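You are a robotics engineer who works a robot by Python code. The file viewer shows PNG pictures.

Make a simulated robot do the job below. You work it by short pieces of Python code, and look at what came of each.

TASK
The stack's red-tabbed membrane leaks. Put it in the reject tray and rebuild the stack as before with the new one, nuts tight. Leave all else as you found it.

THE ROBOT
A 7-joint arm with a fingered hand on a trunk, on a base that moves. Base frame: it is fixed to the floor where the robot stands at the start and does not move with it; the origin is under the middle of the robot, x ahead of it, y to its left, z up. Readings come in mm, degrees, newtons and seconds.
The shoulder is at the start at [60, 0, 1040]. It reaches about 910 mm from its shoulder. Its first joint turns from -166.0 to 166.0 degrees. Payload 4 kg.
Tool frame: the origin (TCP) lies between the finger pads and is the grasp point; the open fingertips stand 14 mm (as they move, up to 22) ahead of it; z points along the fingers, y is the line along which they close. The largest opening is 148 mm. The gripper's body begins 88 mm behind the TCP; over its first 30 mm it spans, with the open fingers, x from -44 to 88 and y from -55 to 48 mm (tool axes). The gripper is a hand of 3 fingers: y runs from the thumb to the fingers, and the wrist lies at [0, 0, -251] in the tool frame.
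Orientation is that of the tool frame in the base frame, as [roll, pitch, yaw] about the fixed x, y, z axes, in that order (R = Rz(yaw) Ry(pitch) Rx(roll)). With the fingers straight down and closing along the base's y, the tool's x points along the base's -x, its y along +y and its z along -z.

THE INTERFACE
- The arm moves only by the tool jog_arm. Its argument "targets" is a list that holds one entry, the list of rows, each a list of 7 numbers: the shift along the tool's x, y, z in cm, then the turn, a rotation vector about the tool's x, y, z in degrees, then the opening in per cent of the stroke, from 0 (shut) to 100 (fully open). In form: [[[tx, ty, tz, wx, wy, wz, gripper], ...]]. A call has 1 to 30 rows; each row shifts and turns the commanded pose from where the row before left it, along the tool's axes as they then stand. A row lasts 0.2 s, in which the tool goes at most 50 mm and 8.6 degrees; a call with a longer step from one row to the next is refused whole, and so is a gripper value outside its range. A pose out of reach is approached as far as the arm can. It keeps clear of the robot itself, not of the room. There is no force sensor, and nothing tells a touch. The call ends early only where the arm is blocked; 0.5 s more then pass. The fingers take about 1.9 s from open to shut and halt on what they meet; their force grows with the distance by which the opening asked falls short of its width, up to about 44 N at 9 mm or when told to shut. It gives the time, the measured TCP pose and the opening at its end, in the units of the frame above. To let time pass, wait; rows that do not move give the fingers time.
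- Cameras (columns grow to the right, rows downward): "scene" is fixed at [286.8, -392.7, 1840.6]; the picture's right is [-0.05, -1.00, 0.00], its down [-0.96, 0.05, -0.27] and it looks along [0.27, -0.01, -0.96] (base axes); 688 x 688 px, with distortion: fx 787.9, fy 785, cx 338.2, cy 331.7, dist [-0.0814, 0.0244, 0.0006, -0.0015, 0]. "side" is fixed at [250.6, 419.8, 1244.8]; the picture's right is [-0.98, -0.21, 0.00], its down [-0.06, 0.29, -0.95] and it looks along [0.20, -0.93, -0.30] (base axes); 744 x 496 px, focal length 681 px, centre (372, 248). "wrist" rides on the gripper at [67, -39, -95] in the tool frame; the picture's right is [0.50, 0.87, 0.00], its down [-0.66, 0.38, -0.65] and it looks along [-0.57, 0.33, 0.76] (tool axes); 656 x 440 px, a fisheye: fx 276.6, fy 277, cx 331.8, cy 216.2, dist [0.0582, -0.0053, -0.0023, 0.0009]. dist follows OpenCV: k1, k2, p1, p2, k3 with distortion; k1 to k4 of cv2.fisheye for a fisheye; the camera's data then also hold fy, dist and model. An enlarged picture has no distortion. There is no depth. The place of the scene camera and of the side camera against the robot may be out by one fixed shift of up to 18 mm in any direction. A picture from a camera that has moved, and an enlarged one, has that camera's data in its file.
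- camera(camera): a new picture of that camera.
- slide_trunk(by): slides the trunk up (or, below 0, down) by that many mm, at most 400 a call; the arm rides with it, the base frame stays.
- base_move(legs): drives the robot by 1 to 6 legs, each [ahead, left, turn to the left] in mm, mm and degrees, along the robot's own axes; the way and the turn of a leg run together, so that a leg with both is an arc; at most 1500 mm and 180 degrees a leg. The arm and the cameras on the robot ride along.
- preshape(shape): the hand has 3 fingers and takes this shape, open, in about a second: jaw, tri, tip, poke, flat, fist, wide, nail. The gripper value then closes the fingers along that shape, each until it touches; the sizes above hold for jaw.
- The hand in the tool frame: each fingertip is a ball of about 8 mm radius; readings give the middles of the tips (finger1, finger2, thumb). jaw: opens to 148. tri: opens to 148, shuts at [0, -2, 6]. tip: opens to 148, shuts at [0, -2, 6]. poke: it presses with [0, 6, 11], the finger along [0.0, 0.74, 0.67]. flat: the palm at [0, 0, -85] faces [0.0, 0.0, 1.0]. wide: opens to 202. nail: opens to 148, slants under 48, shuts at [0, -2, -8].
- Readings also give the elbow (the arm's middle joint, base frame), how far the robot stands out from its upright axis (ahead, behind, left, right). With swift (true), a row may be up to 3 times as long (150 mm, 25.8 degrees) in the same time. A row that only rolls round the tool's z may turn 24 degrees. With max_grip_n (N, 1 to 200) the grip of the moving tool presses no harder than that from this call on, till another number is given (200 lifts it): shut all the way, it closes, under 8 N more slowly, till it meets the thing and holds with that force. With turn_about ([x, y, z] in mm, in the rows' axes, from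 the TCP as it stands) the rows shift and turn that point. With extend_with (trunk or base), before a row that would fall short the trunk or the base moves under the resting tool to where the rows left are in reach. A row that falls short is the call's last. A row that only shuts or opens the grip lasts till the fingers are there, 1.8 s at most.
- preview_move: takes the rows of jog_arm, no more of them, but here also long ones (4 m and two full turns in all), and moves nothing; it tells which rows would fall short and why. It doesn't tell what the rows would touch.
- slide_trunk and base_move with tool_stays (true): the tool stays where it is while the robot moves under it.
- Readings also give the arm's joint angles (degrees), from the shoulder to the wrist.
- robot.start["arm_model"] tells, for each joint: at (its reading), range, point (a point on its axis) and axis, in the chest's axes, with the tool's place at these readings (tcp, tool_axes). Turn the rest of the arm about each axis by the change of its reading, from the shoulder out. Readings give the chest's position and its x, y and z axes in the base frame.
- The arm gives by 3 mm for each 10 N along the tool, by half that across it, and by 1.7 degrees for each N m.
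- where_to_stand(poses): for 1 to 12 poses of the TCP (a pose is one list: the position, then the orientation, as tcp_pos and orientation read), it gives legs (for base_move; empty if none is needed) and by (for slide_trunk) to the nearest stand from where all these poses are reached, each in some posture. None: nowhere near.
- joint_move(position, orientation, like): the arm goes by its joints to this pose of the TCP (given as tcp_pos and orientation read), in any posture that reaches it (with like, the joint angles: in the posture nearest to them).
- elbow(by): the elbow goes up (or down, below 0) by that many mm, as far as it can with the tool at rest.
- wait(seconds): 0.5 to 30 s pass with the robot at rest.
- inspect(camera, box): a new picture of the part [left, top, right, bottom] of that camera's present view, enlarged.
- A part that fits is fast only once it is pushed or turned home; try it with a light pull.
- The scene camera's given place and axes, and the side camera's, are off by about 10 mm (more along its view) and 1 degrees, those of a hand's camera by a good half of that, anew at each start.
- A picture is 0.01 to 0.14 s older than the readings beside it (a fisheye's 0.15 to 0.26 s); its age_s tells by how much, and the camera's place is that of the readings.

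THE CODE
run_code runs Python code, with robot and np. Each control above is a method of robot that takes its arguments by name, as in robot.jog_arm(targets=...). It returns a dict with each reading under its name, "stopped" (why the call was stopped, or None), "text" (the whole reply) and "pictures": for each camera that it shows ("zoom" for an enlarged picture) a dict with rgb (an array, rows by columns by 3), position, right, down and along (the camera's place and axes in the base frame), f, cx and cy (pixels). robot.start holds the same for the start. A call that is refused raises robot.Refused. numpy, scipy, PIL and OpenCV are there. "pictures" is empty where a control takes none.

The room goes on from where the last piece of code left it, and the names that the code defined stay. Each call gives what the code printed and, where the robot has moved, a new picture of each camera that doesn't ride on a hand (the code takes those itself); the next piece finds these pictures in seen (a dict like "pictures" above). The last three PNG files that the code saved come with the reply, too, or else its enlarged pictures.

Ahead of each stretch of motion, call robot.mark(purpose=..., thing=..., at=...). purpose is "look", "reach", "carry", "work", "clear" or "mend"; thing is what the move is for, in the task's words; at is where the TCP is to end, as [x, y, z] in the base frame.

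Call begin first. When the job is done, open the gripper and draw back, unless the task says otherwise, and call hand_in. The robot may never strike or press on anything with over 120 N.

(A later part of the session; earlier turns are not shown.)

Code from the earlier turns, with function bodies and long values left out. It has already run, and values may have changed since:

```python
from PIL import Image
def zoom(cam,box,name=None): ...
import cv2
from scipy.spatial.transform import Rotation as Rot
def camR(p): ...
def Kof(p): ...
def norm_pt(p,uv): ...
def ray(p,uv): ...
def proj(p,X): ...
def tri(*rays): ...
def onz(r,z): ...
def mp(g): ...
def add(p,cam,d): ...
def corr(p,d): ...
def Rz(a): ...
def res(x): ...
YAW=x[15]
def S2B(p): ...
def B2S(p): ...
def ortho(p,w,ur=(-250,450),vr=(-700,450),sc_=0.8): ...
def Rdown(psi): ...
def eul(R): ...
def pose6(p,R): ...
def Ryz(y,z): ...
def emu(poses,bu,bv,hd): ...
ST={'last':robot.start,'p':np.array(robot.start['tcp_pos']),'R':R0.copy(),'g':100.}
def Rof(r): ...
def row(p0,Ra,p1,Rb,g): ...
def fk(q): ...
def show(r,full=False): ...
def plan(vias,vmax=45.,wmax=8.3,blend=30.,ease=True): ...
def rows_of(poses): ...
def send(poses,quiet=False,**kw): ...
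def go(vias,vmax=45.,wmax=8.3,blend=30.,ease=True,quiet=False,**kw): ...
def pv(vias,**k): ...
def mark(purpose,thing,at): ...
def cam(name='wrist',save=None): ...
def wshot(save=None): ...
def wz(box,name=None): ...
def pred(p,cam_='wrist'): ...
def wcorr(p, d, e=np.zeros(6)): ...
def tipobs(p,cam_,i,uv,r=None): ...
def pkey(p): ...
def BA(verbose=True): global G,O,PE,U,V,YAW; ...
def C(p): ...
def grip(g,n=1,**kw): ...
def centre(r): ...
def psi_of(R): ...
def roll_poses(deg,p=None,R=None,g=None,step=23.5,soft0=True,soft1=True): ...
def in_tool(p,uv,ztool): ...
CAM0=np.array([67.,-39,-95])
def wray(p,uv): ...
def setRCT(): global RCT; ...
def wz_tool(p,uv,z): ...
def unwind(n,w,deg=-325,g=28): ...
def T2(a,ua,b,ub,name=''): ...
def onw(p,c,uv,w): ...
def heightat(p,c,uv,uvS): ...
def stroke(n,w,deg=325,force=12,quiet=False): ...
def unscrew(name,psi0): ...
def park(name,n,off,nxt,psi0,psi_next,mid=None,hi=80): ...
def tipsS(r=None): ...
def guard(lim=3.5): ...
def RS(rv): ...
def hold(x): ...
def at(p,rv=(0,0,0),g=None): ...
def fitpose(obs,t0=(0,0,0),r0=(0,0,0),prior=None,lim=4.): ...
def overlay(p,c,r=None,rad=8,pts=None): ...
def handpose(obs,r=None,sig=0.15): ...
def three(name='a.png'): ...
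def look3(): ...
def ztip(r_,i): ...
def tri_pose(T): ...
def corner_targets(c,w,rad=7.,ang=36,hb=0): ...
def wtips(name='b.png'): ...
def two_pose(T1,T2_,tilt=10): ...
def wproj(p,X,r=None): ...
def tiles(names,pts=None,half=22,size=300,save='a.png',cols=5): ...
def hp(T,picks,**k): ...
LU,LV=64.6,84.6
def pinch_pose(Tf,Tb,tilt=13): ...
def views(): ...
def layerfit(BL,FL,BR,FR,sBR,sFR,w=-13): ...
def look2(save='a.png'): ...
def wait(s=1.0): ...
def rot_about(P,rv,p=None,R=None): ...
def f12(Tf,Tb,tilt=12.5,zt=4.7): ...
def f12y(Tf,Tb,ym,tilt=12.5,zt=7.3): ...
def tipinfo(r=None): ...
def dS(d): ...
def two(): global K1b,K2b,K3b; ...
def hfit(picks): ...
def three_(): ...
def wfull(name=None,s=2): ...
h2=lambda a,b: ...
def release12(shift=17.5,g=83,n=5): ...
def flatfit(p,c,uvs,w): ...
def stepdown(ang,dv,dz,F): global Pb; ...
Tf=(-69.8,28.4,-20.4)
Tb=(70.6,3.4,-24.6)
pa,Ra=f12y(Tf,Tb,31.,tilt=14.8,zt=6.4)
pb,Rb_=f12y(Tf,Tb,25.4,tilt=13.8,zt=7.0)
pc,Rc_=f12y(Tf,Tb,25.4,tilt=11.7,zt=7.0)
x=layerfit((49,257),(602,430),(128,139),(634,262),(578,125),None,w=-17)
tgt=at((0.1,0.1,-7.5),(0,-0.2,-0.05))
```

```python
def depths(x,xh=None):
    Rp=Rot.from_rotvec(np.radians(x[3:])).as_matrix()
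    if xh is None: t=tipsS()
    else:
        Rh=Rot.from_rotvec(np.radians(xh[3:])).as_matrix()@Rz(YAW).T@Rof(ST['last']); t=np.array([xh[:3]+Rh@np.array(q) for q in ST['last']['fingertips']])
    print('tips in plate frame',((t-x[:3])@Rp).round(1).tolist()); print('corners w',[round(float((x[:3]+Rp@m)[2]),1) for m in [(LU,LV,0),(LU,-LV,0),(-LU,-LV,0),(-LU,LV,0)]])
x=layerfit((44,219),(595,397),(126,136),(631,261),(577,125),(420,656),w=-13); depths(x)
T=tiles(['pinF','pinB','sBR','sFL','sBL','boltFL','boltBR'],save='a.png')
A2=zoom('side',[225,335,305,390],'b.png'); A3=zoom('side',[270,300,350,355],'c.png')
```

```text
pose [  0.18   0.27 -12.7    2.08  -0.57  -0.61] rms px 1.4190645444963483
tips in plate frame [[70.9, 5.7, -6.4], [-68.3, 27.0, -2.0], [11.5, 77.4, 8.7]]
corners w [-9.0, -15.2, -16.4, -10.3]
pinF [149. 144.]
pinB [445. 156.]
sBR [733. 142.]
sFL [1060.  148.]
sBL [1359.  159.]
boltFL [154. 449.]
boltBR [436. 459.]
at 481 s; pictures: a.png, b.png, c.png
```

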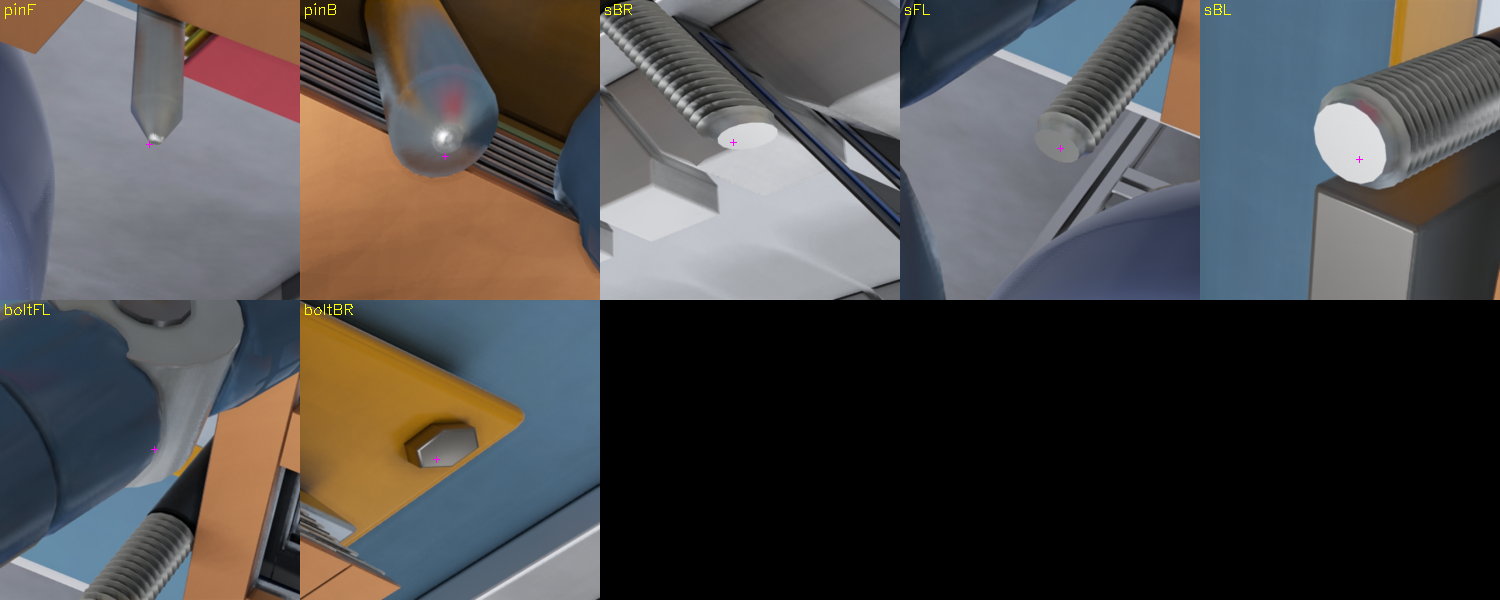

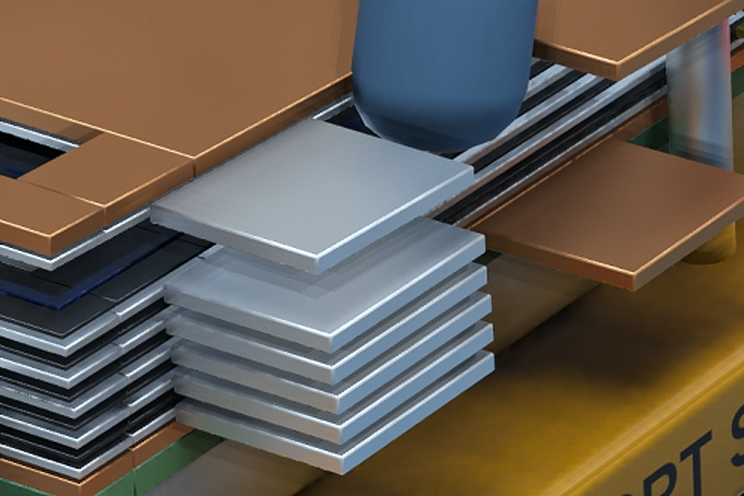

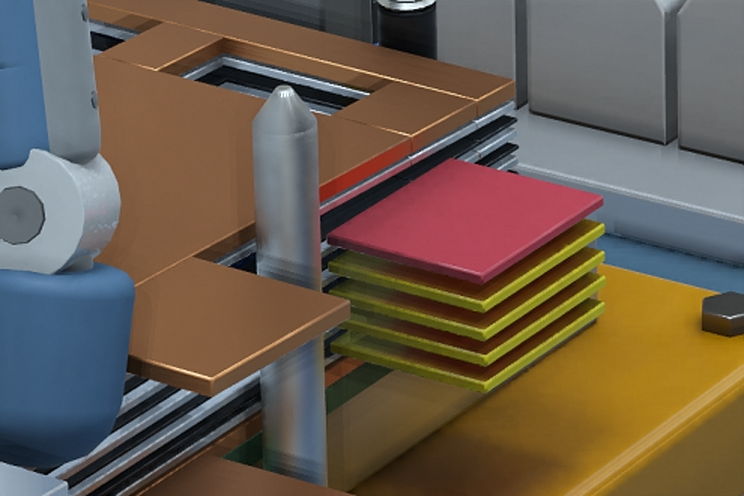

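```python
xh=hfit({'pinF':(155,139),'pinB':(446,137),'sBR':(748,136),'sFL':(1057,145),'sBL':(1350,143),'boltBR':(448,446)}); depths(x,xh)
p1,R1=rot_about((0,0,-10),(0,0,0.4))
go([(p1+dS((0.3,-0.2,7)),R1,None)],vmax=4); tipinfo(); print(tipsS())
two()
```

```text
hand S [ 4.4  39.27 -4.35] rot [-0.04  0.1  -0.28] minus cmd [-2.32  0.98 -3.66] res px [-1.36  1.63  1.44 -1.56 -1.25 -0.69  0.76 -0.69 -0.59  0.75 -0.03  2.12]
[[ 69.64   4.68 -18.6 ]
 [-69.17  27.98 -14.57]
 [ 11.3   76.77  -1.43]]
tips in plate frame [[69.3, 4.9, -6.8], [-69.7, 26.9, -2.2], [10.4, 77.0, 8.4]]
corners w [-9.0, -15.2, -16.4, -10.3]
t 481.8 tcp [576.1, -208.0, 944.8] S [ 6.66 38.71  3.6 ] ori [-168.4, 1.7, -26.4] w 103.2 stopped None
   tips [[70.7, 24.6, 7.2], [-70.0, 26.7, 7.6], [0.1, -37.9, 5.1]] q [-3.8, 17.7, -5.6, 108.0, 16.4, 55.5, 88.3]
   err S [-0.1   0.58 -2.72] ang [-0.1   0.03  0.11]
tool [[70.7, 24.6, 7.2], [-70.0, 26.7, 7.6], [0.1, -37.9, 5.1]] lat 14.0 11.9 rad 73.5 74.0
[[ 72.41   5.05 -10.49]
 [-66.74  25.73  -7.13]
 [ 12.97  76.34   6.22]]
at 482 s; pictures: scene, side, a.png, b.png, c.png
```

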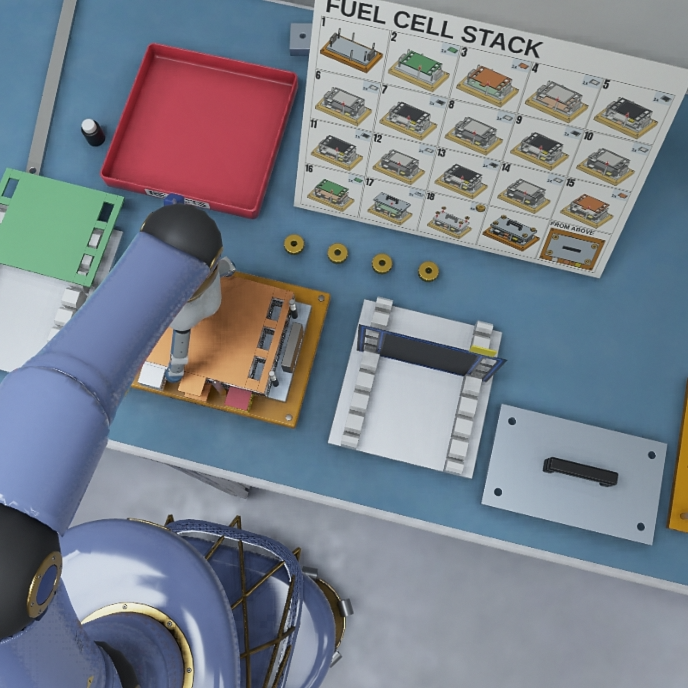

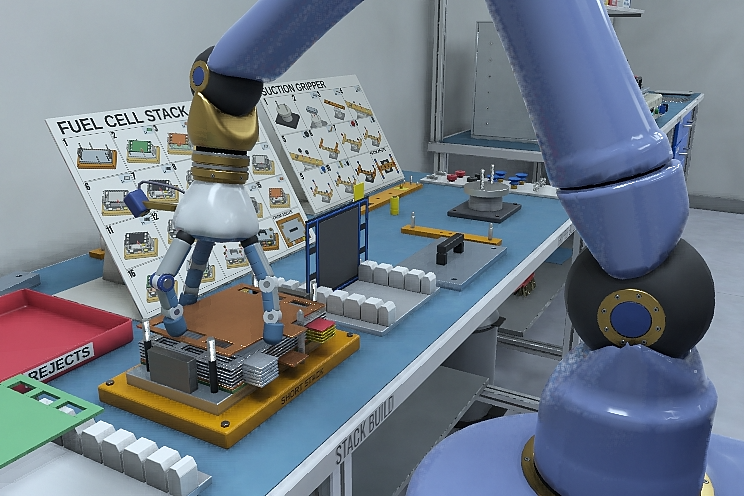

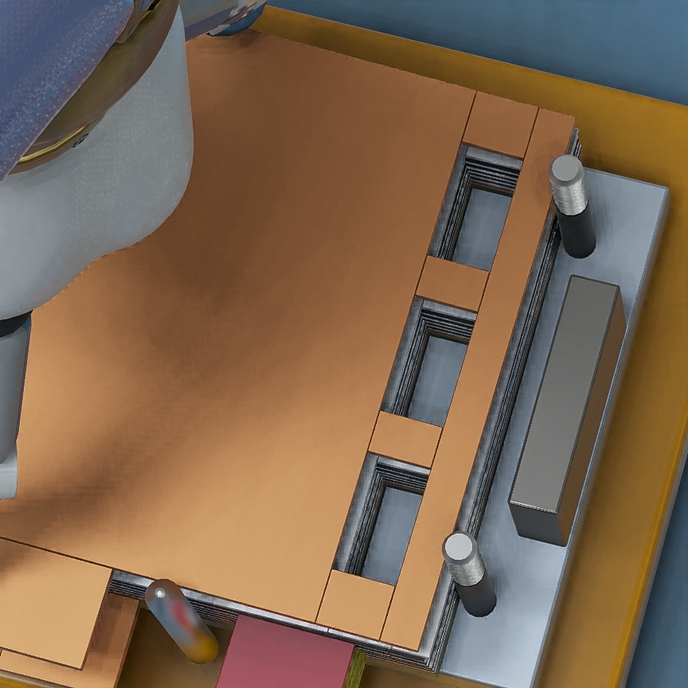

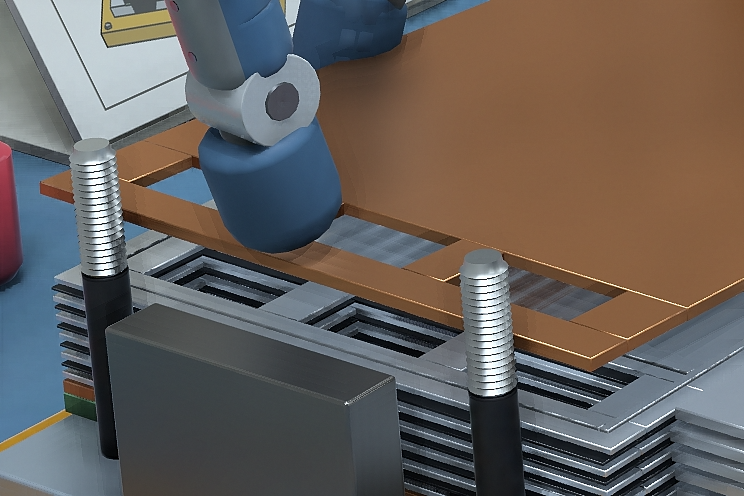

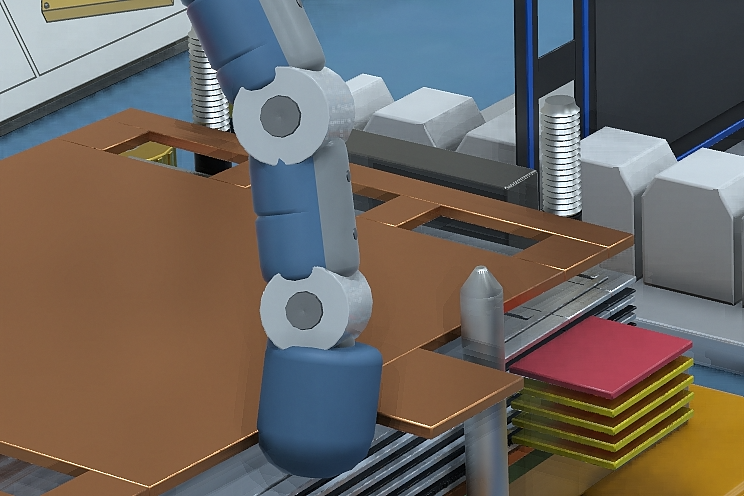

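```python
x=layerfit((39,183),(593,360),(133,108),(633,235),(573,116),(417,650),w=-6); depths(x)
T=tiles(['pinF','pinB','sBR','sFL','sBL','boltFL','boltBR'],save='a.png')
A2=zoom('side',[240,315,305,360],'b.png')
t=tipsS(); base=cam('wrist'); ims=[]
for i in (0,1):
    uv=wproj(base,t[i]); h=55 if i==0 else 30
    p=wz([int(uv[0]-h),int(uv[1]-h),int(uv[0]+h),int(uv[1]+h)]); ims.append(cv2.resize(overlay(p,'wrist'),(700,700)))
Image.fromarray(np.hstack(ims)).save('c.png')
```

```text
pose [-0.14  0.26 -6.14  2.32 -0.76 -0.77] rms px 1.1355569273617656
tips in plate frame [[72.4, 5.6, -5.5], [-67.0, 24.5, -1.1], [12.2, 76.7, 9.1]]
corners w [-1.9, -8.7, -10.4, -3.6]
pinF [148. 147.]
pinB [449. 156.]
sBR [738. 144.]
sFL [1055.  146.]
sBL [1361.  161.]
boltFL [157. 453.]
boltBR [437. 459.]
at 482 s; pictures: a.png, b.png, c.png
```

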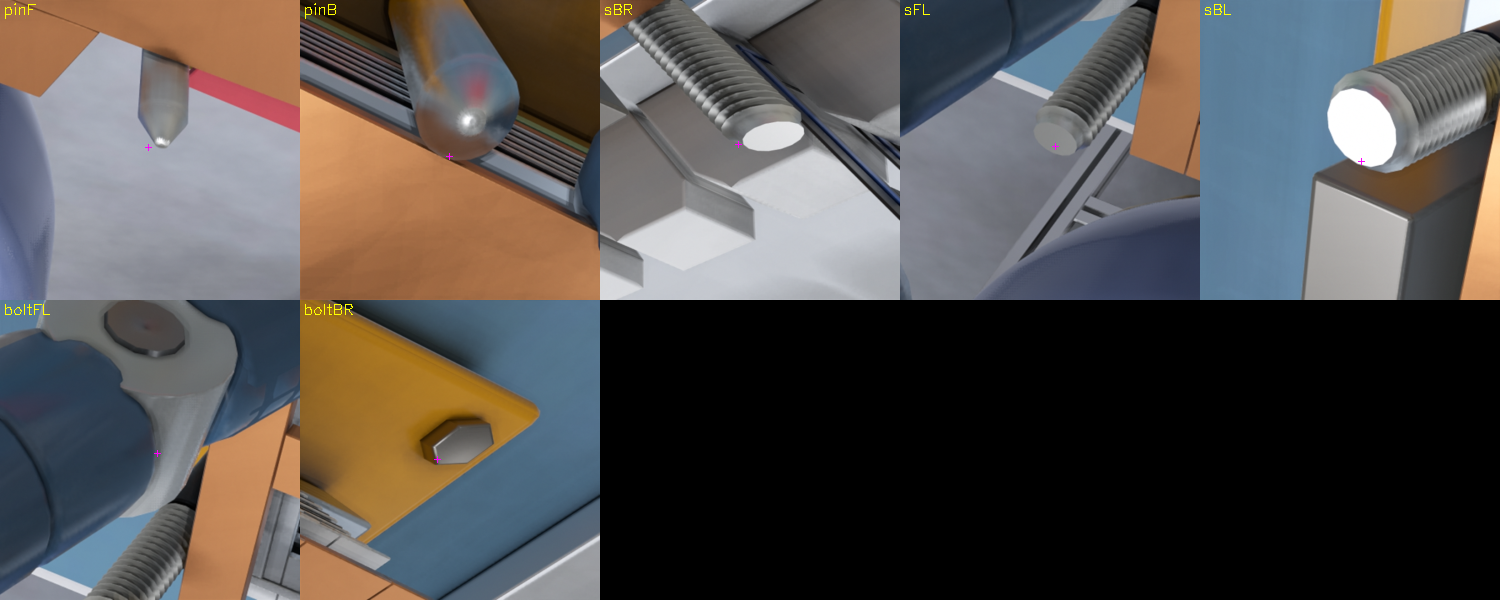

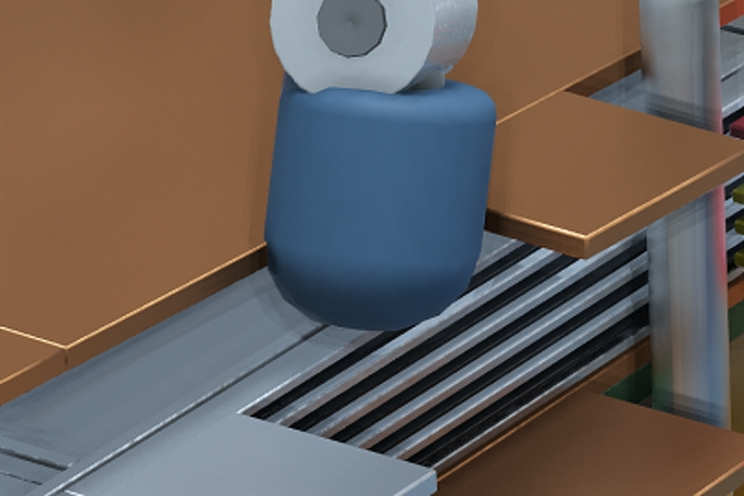

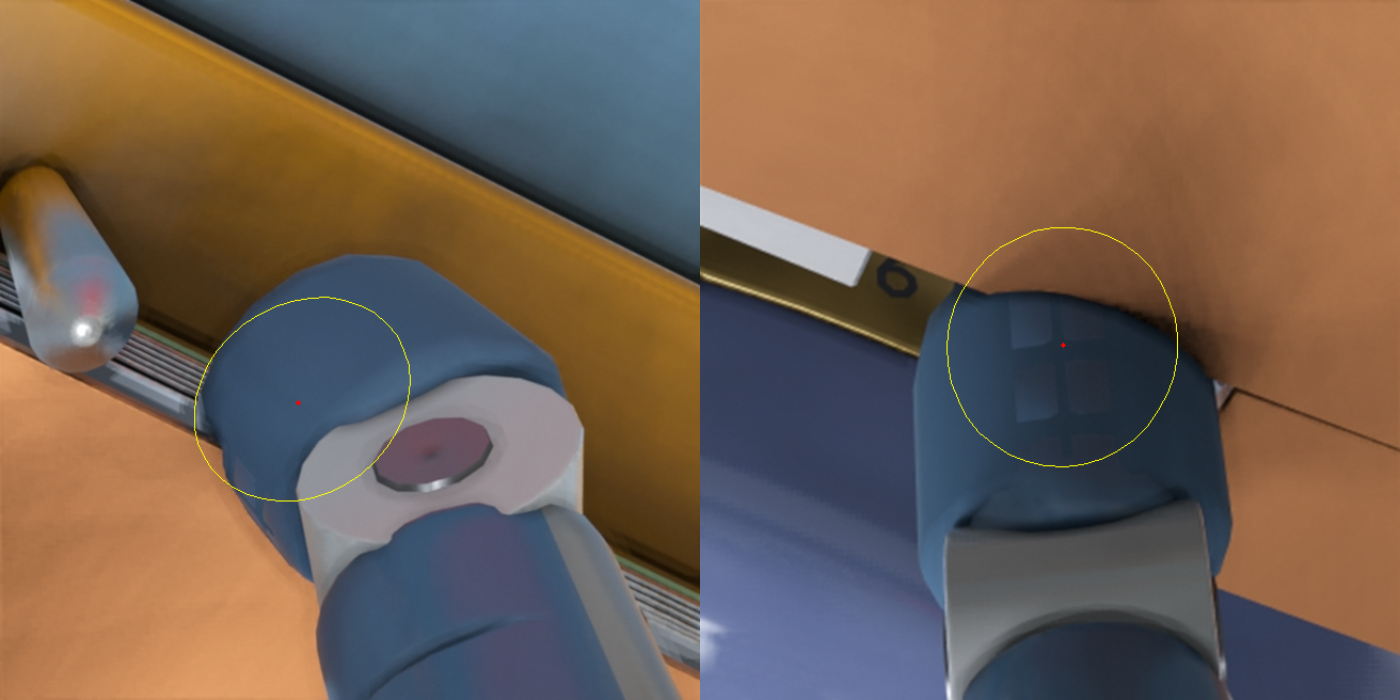

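```python
wait(2.0); tipinfo()
A2b=zoom('side',[240,315,305,360],'a.png')
def shift(a,b,box):
    x0,y0,x1,y1=box; ga=cv2.cvtColor(a['rgb'],cv2.COLOR_RGB2GRAY).astype(np.float32); gb=cv2.cvtColor(b['rgb'],cv2.COLOR_RGB2GRAY).astype(np.float32)
    m=30; X0,Y0=max(0,x0-m),max(0,y0-m); r=cv2.matchTemplate(gb[Y0:y1+m,X0:x1+m],ga[y0:y1,x0:x1],cv2.TM_CCOEFF_NORMED); _,s,_,l=cv2.minMaxLoc(r); return (l[0]+X0-x0,l[1]+Y0-y0,round(s,2))
print('tab',shift(A2,A2b,(540,200,640,270)),'pad',shift(A2,A2b,(300,40,420,110)),'edge',shift(A2,A2b,(35,320,110,385)))
```

```text
t 483.8 tcp [576.1, -207.9, 944.7] S [ 6.63 38.81  3.5 ] ori [-168.4, 1.7, -26.4] w 103.2 stopped None
   tips [[70.7, 24.6, 7.2], [-70.0, 26.7, 7.6], [0.1, -37.9, 5.1]] q [-3.8, 17.7, -5.6, 108.0, 16.4, 55.5, 88.4]
[[ 72.38   5.14 -10.59]
 [-66.77  25.82  -7.23]
 [ 12.94  76.44   6.12]]
tool [[70.7, 24.6, 7.2], [-70.0, 26.7, 7.6], [0.1, -37.9, 5.1]] lat 14.0 11.9 rad 73.5 74.0
tab (-1, 1, 0.96) pad (0, 1, 0.99) edge (0, 1, 0.95)
at 484 s; pictures: scene, side, a.png
```

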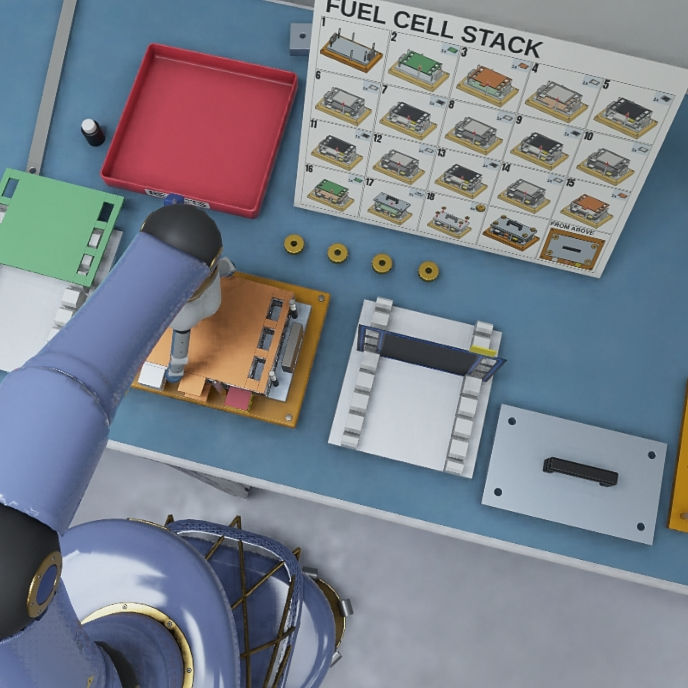

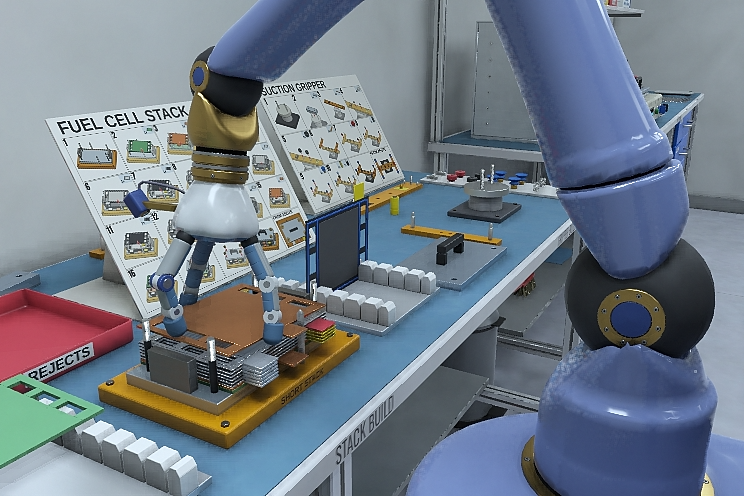

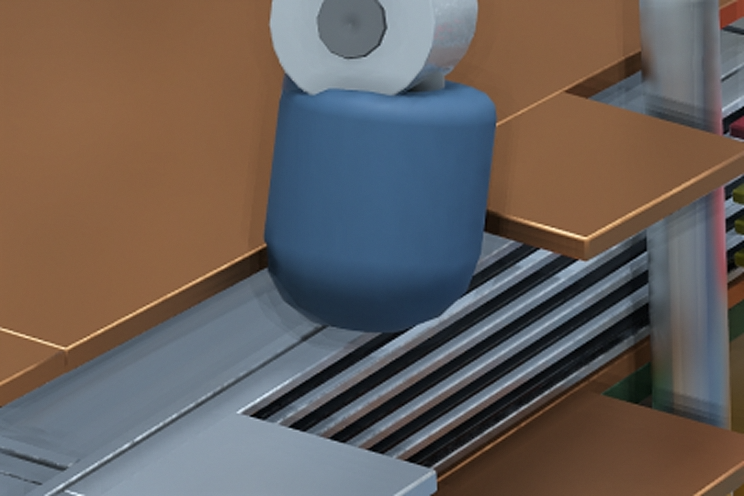

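```python
def wtip(i,h):
    t=np.array(ST['last']['fingertips'][i]); c=RCT.T@(t-CAM0); th=np.arctan2(np.hypot(c[0],c[1]),c[2]); base=cam('wrist'); uv=wproj(base,tipsS()[i])
    return [int(uv[0]-h),int(uv[1]-h),int(uv[0]+h),int(uv[1]+h)]
BF=wtip(1,30); WF0=wz(BF)
hold(x)
tgt=at((0.0,-0.1,1.5),(0.3,-0.4,0.0))
print(B2S(tgt[0])-B2S(ST['p']))
go([at((0.0,-0.1,-5),(1.2,-0.6,-0.1)),tgt],vmax=5,wmax=0.8,blend=0); tipinfo(); print(tipsS())
WF1=wz(BF); Image.fromarray(np.hstack([WF0['rgb'],WF1['rgb']])).save('d.png')
three_()
```

```text
[-0.3   0.14  6.25]
t 485.2 tcp [575.5, -206.5, 952.2] S [ 5.64 39.97 11.  ] ori [-170.2, 1.8, -26.1] w 103.2 stopped None
   tips [[70.7, 24.6, 7.2], [-70.0, 26.7, 7.6], [0.1, -37.9, 5.1]] q [-5.2, 17.3, -5.9, 106.8, 14.0, 56.9, 90.7]
   err S [-0.81  1.7  -1.57] ang [ 0.16  0.05 -0.31]
tool [[70.7, 24.6, 7.2], [-70.0, 26.7, 7.6], [0.1, -37.9, 5.1]] lat 14.0 11.9 rad 73.5 74.0
[[ 71.51   6.29  -2.5 ]
 [-67.74  26.21   1.17]
 [ 11.73  77.7   12.42]]
at 485 s; pictures: scene, side, c.png, a.png, b.png
```

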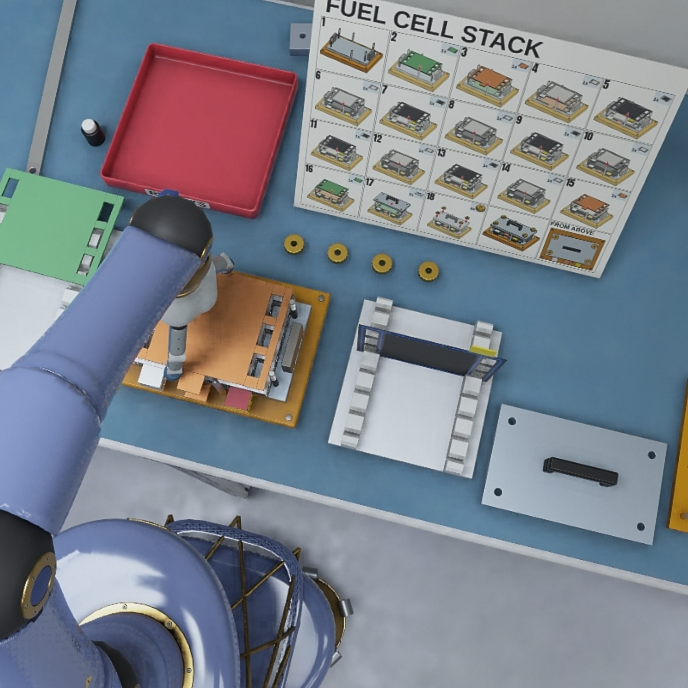

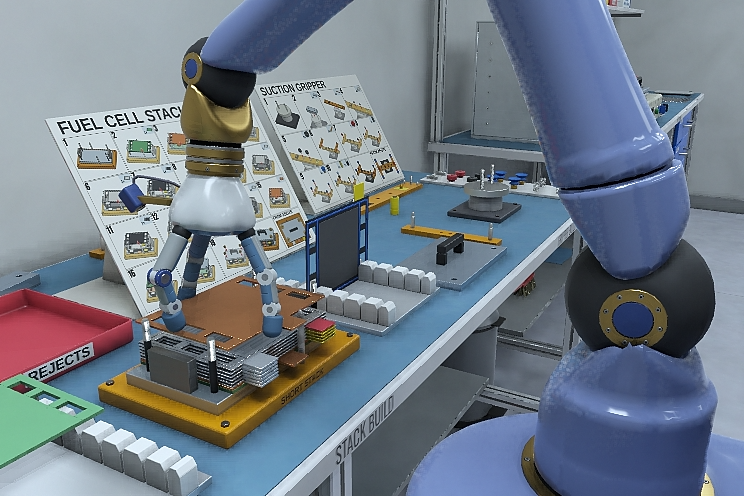

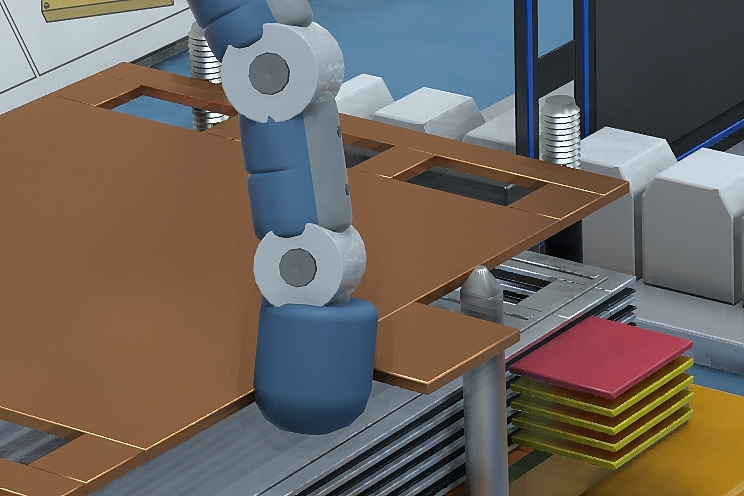

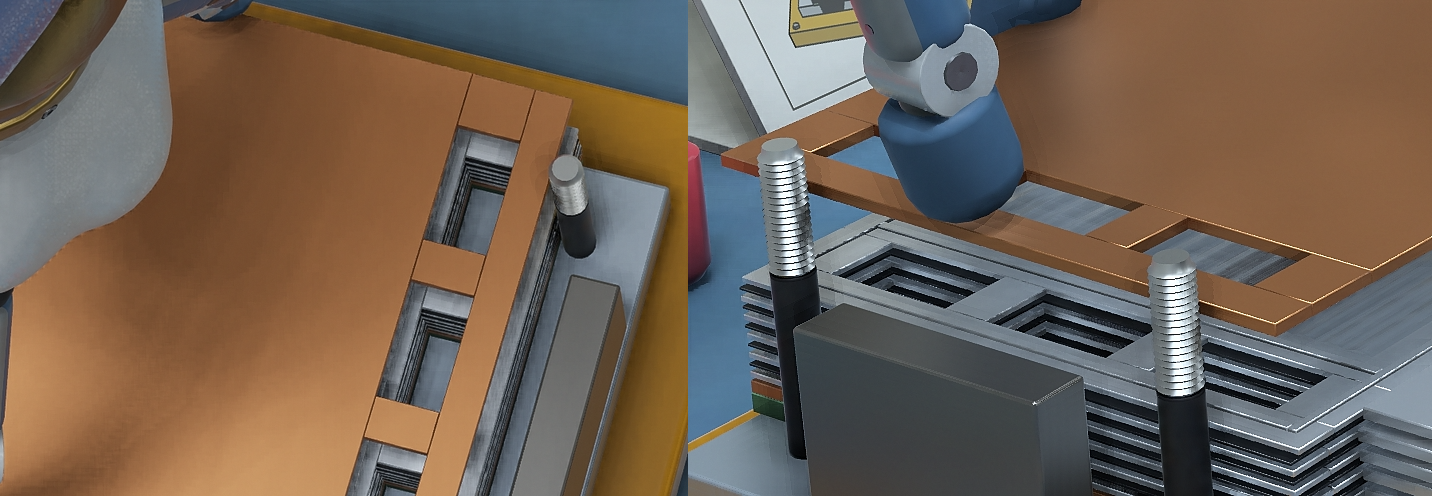

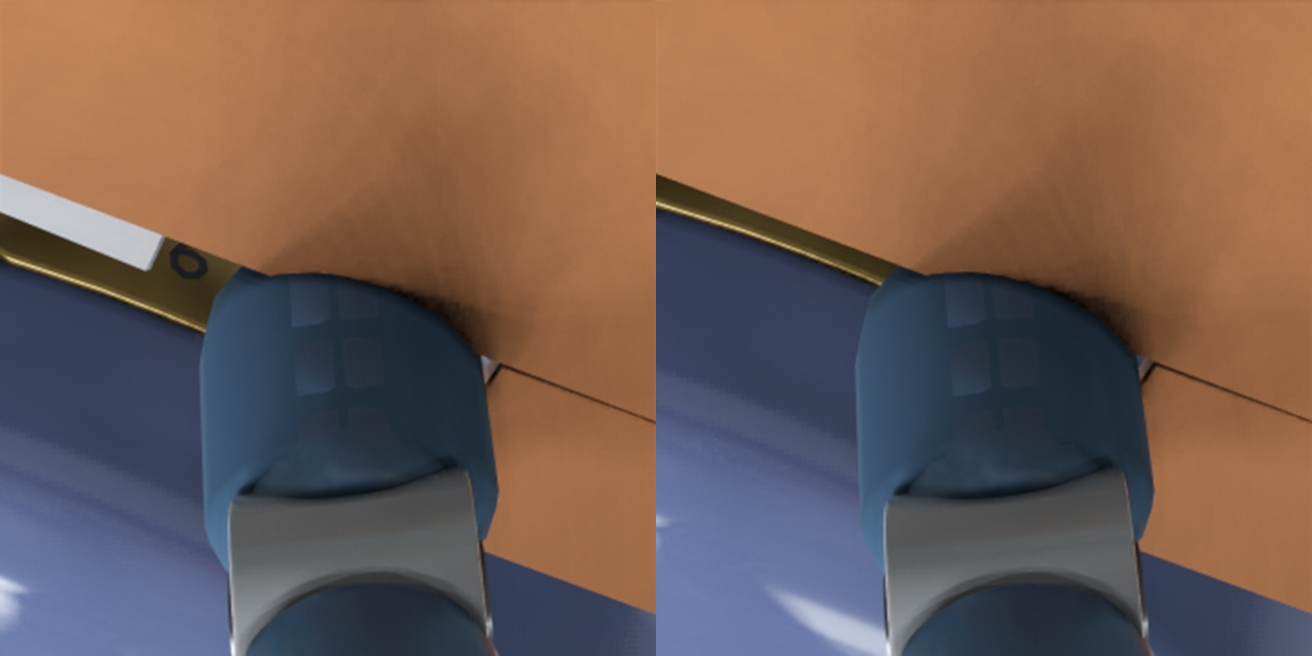

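```python
x=layerfit((34,155),(588,323),(124,62),(628,182),(571,99),None,w=1); depths(x)
hold(x)
tgt=at((0.0,-0.1,24),(0.3,-0.4,0.0))
go([at((0.0,-0.1,x[2]+2),(0.3,-0.4,0.0)),tgt],vmax=5,wmax=0.8,blend=0); tipinfo(); print(tipsS())
WF1=wz(BF); Image.fromarray(np.hstack([WF0['rgb'],WF1['rgb']])).save('d.png')
print('root',shift(WF0,WF1,(490,345,600,400)),'pad',shift(WF0,WF1,(260,430,480,520)))
three_()
```

```text
pose [ 0.55  0.36  2.19  0.75 -0.33 -0.6 ] rms px 0.7873344259199377
tips in plate frame [[70.9, 6.6, -5.2], [-68.6, 25.1, -1.0], [10.4, 77.6, 9.2]]
corners w [3.7, 1.4, 0.7, 2.9]
t 486.9 tcp [574.5, -207.1, 974.1] S [ 4.86 39.1  32.9 ] ori [-170.8, 1.6, -25.6] w 103.2 stopped None
   tips [[70.7, 24.6, 7.2], [-70.0, 26.7, 7.6], [0.1, -37.9, 5.1]] q [-5.8, 15.5, -6.2, 105.0, 12.5, 60.4, 91.9]
   err S [-0.63  1.15 -1.19] ang [-0.01  0.01 -0.39]
tool [[70.7, 24.6, 7.2], [-70.0, 26.7, 7.6], [0.1, -37.9, 5.1]] lat 14.0 11.9 rad 73.5 74.0
[[ 71.06   5.87  19.89]
 [-68.37  24.58  23.08]
 [ 10.61  76.9   33.92]]
root (-5, -5, 0.92) pad (0, 0, 0.98)
at 487 s; pictures: scene, side, c.png, a.png, b.png
```

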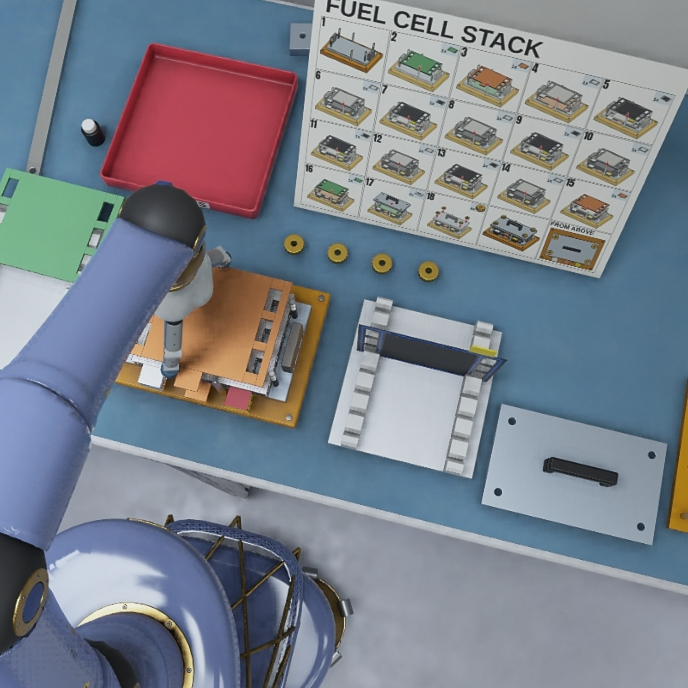

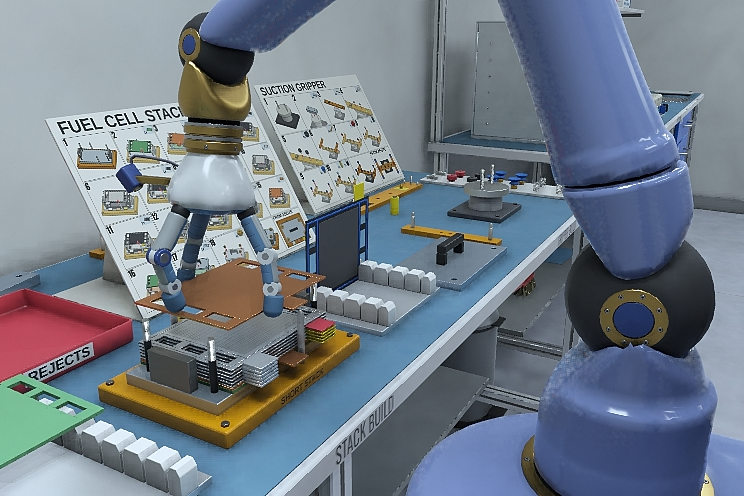

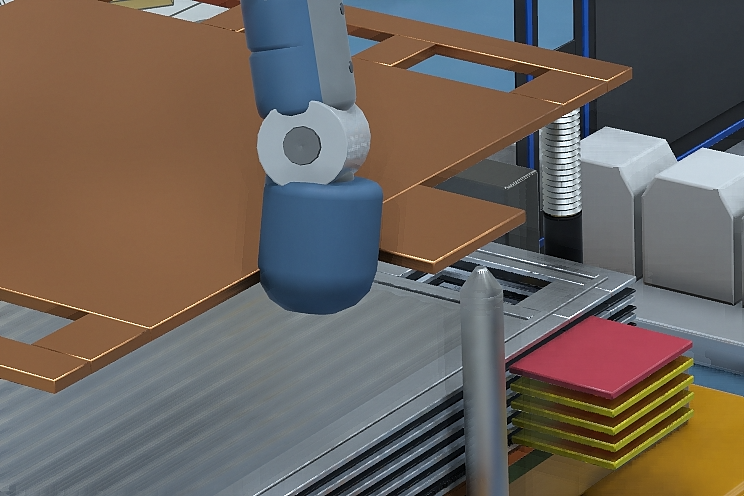

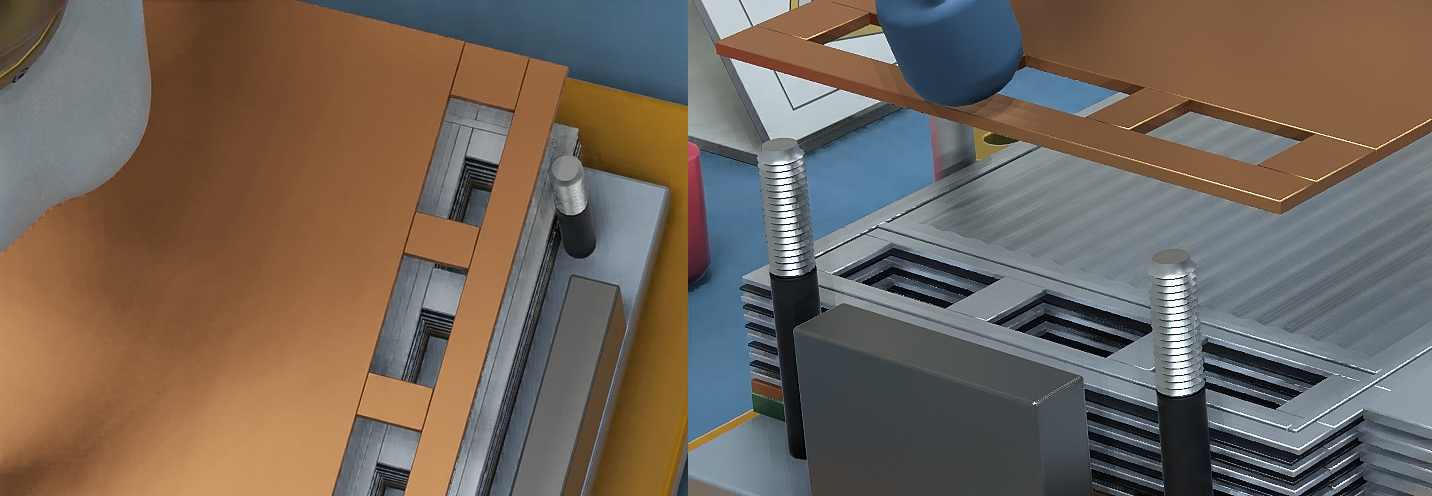

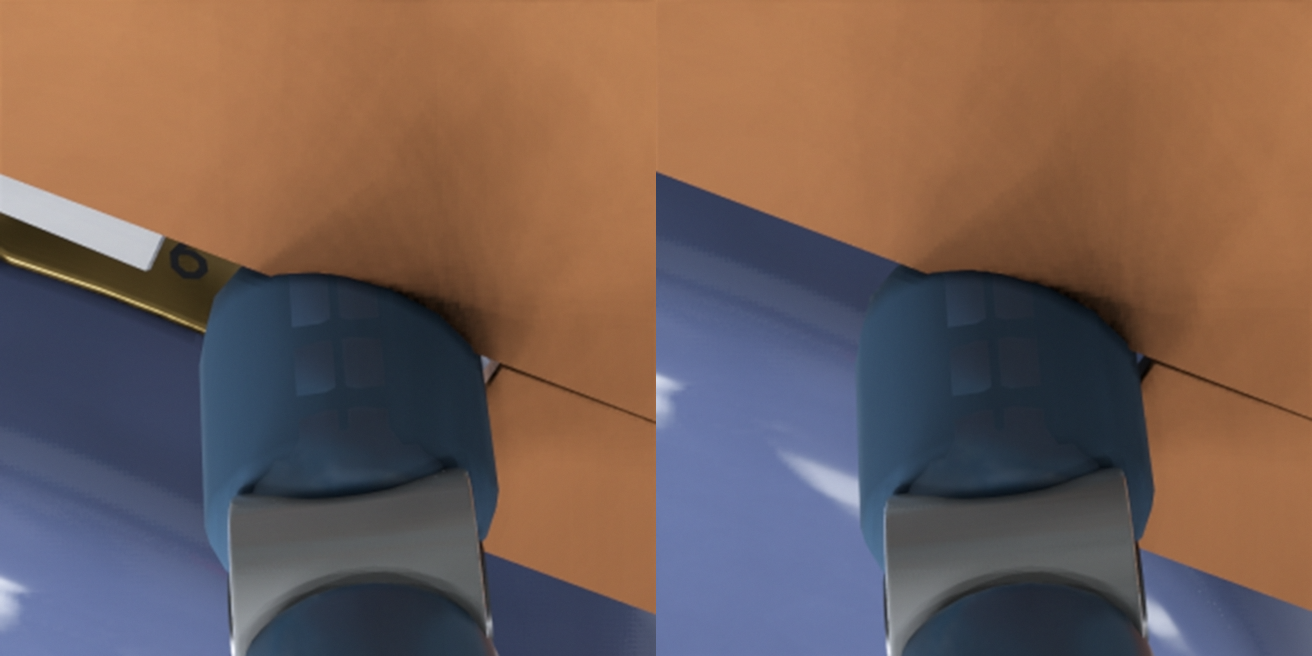

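```python
x=layerfit((28,46),(592,203),None,(632,68),(567,66),None,w=24); depths(x)
hold(x)
COP=np.array([-78,260,-42.2])
mark('carry','copper plate',at(COP)[0])
vi=[at((0,105,25)),at((-72,200,23)),at(COP+[0,-3,30]),at(COP+[0,0,3.0])]
print(pv(vi))
go(vi,vmax=24,blend=40); tipinfo(); print(tipsS())
WF1=wz(BF); print('root',shift(WF0,WF1,(490,345,600,400)))
G1=zoom('scene',[0,270,150,420],'a.png'); G2=zoom('side',[70,390,230,496],'b.png'); G3=wfull('c.png')
```

```text
pose [-0.18 -0.49 24.44 -0.01 -0.25 -0.14] rms px 0.4111152591134966
tips in plate frame [[71.2, 6.5, -4.9], [-68.3, 24.9, -1.1], [10.6, 77.4, 9.4]]
corners w [24.7, 24.7, 24.2, 24.1]
every row is in reach
fingertips at the last pose, as now bent (base frame): [[631.0, 13.0, 897.0], [503.0, 72.0, 900.0], [593.0, 99.0, 911.0]]
t 490.6 tcp [577.4, 64.3, 909.2] S [-72.36 299.3  -32.  ] ori [-170.9, 1.9, -25.1] w 103.2 stopped None
   tips [[70.7, 24.6, 7.2], [-70.0, 24.8, 8.6], [0.1, -37.9, 5.1]] q [-33.9, 22.6, 4.3, 107.3, 8.5, 45.2, 129.9]
   err S [ 0.02  0.84 -2.42] ang [-0.08  0.07 -0.02]
tool [[70.7, 24.6, 7.2], [-70.0, 24.8, 8.6], [0.1, -37.9, 5.1]] lat 14.0 13.5 rad 73.5 73.0
[[  -5.95  266.64  -45.34]
 [-145.26  286.14  -42.09]
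 [ -66.94  337.14  -31.05]]
root (6, -8, 0.83)
at 491 s; pictures: scene, side, a.png, b.png, c.png
```

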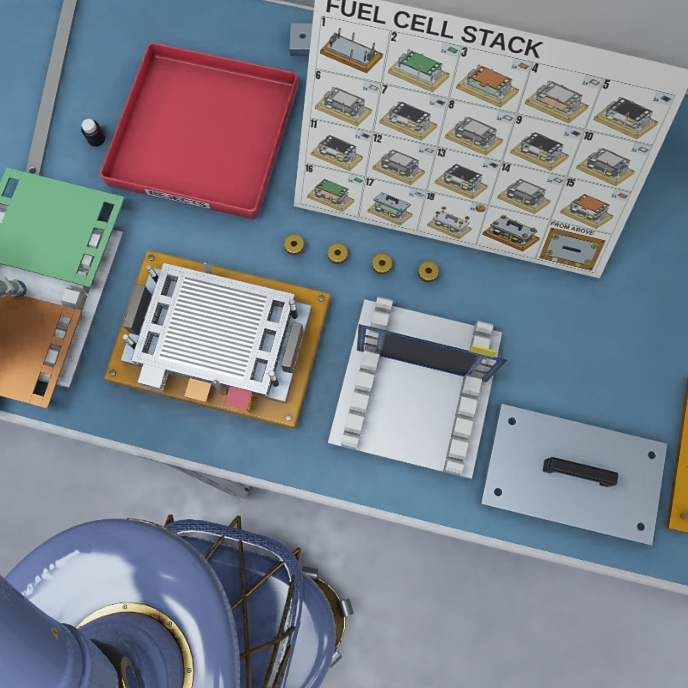

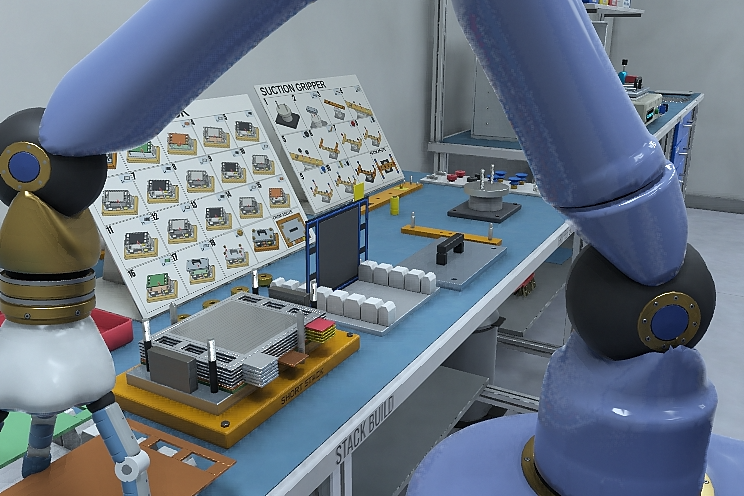

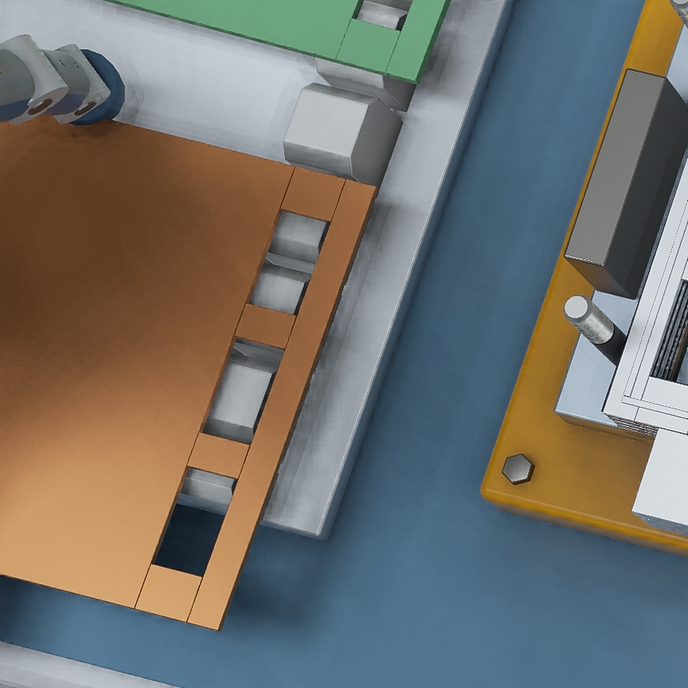

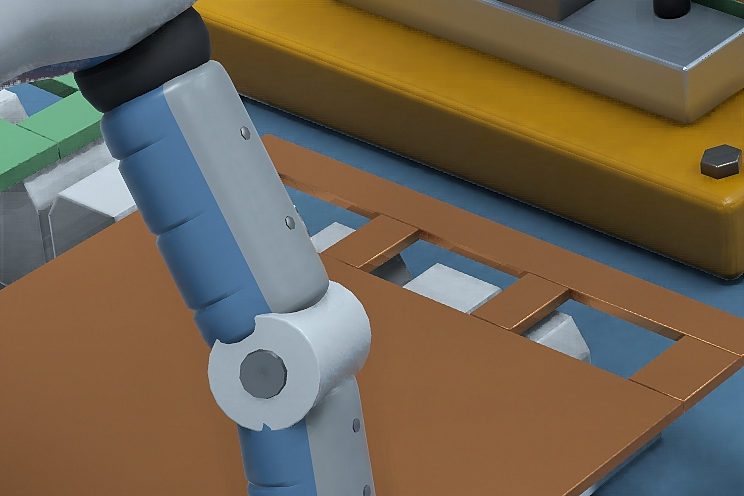

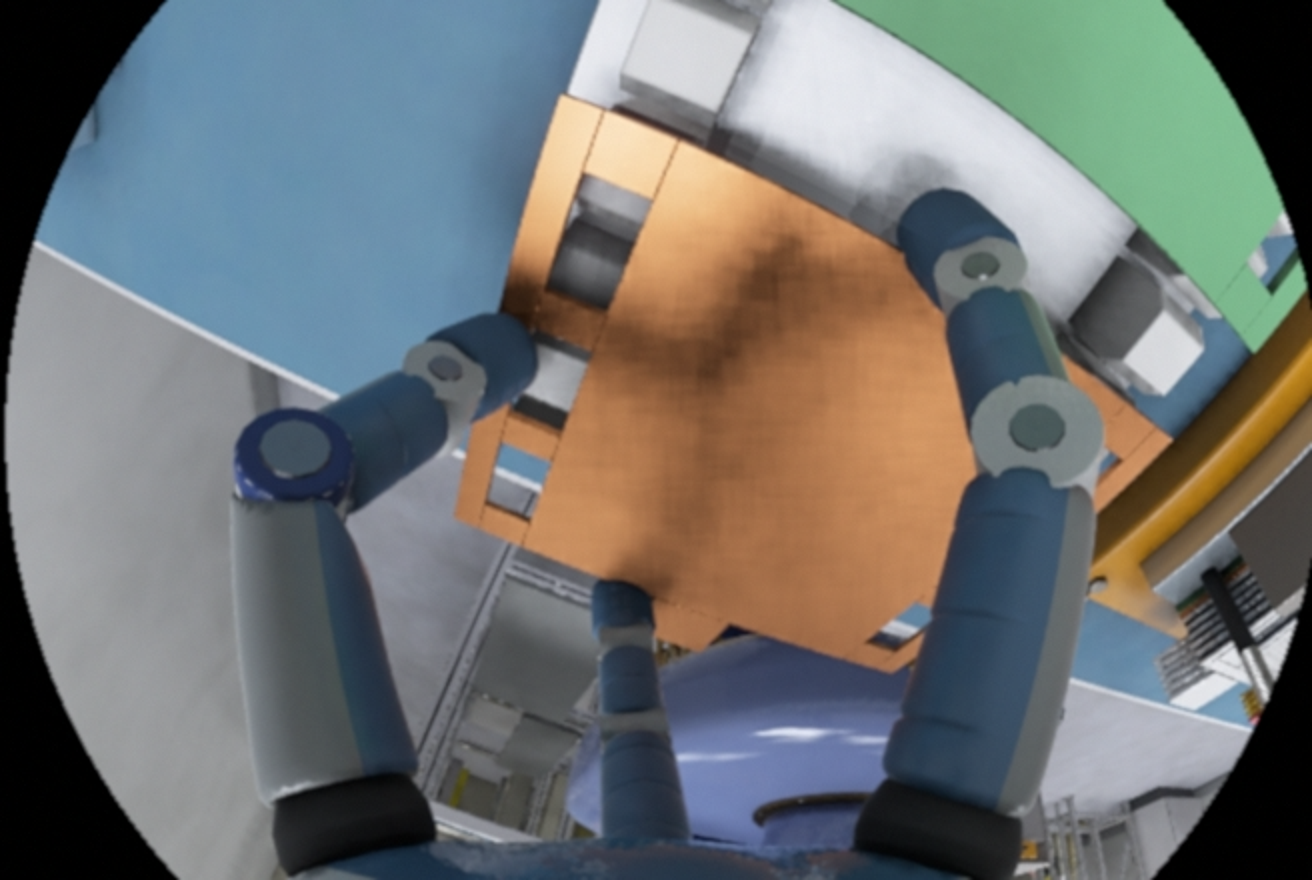

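```python
def release12(shift=17.5,g=83,fr=(0.22,0.5,0.78,0.95,1.0)):
    nrm=-ST['R'][:,1].copy(); nrm[2]=0; nrm/=np.linalg.norm(nrm); p0=ST['p'].copy()
    return send([(p0+nrm*shift*f,ST['R'],g) for f in fr]+[(p0+nrm*shift,ST['R'],g)]*2)
go([(ST['p']+dS((0,0,-3.5)),None,None)],vmax=3)
mark('clear','copper plate',ST['p']+dS((3,17,0)))
release12(); tipinfo(); print(tipsS())
G1=zoom('scene',[0,270,150,420],'a.png'); G3=wfull('b.png')
A1=zoom('scene',[120,250,310,420],'c.png')
```

```text
t 491.4 tcp [576.0, 63.5, 905.9] S [-73.46 298.12 -35.3 ] ori [-171.0, 1.8, -25.0] w 103.1 stopped None
   tips [[71.1, 25.1, 6.7], [-70.0, 24.8, 8.6], [0.1, -37.9, 5.1]] q [-34.0, 22.9, 4.2, 107.5, 8.4, 44.9, 130.0]
   err S [-1.09 -0.33 -2.22] ang [-0.19 -0.01  0.08]
t 493.3 tcp [585.4, 79.8, 905.5] S [-69.28 316.47 -35.7 ] ori [-171.0, 1.8, -25.1] w 168.1 stopped None
   tips [[80.2, 45.7, 0.3], [-80.0, 47.9, -0.5], [-0.3, -92.3, 0.5]] q [-35.7, 25.0, 4.2, 104.4, 7.9, 45.7, 132.1]
   err S [ 0.59  0.69 -2.62] ang [-0.19 -0.01 -0.02]
tool [[80.2, 45.7, 0.3], [-80.0, 47.9, -0.5], [-0.3, -92.3, 0.5]] lat 0.5 -1.5 rad 92.3 93.2
[[   3.63  260.75  -45.66]
 [-155.25  280.64  -40.19]
 [ -56.52  406.81  -21.76]]
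at 493 s; pictures: scene, side, a.png, b.png, c.png
```

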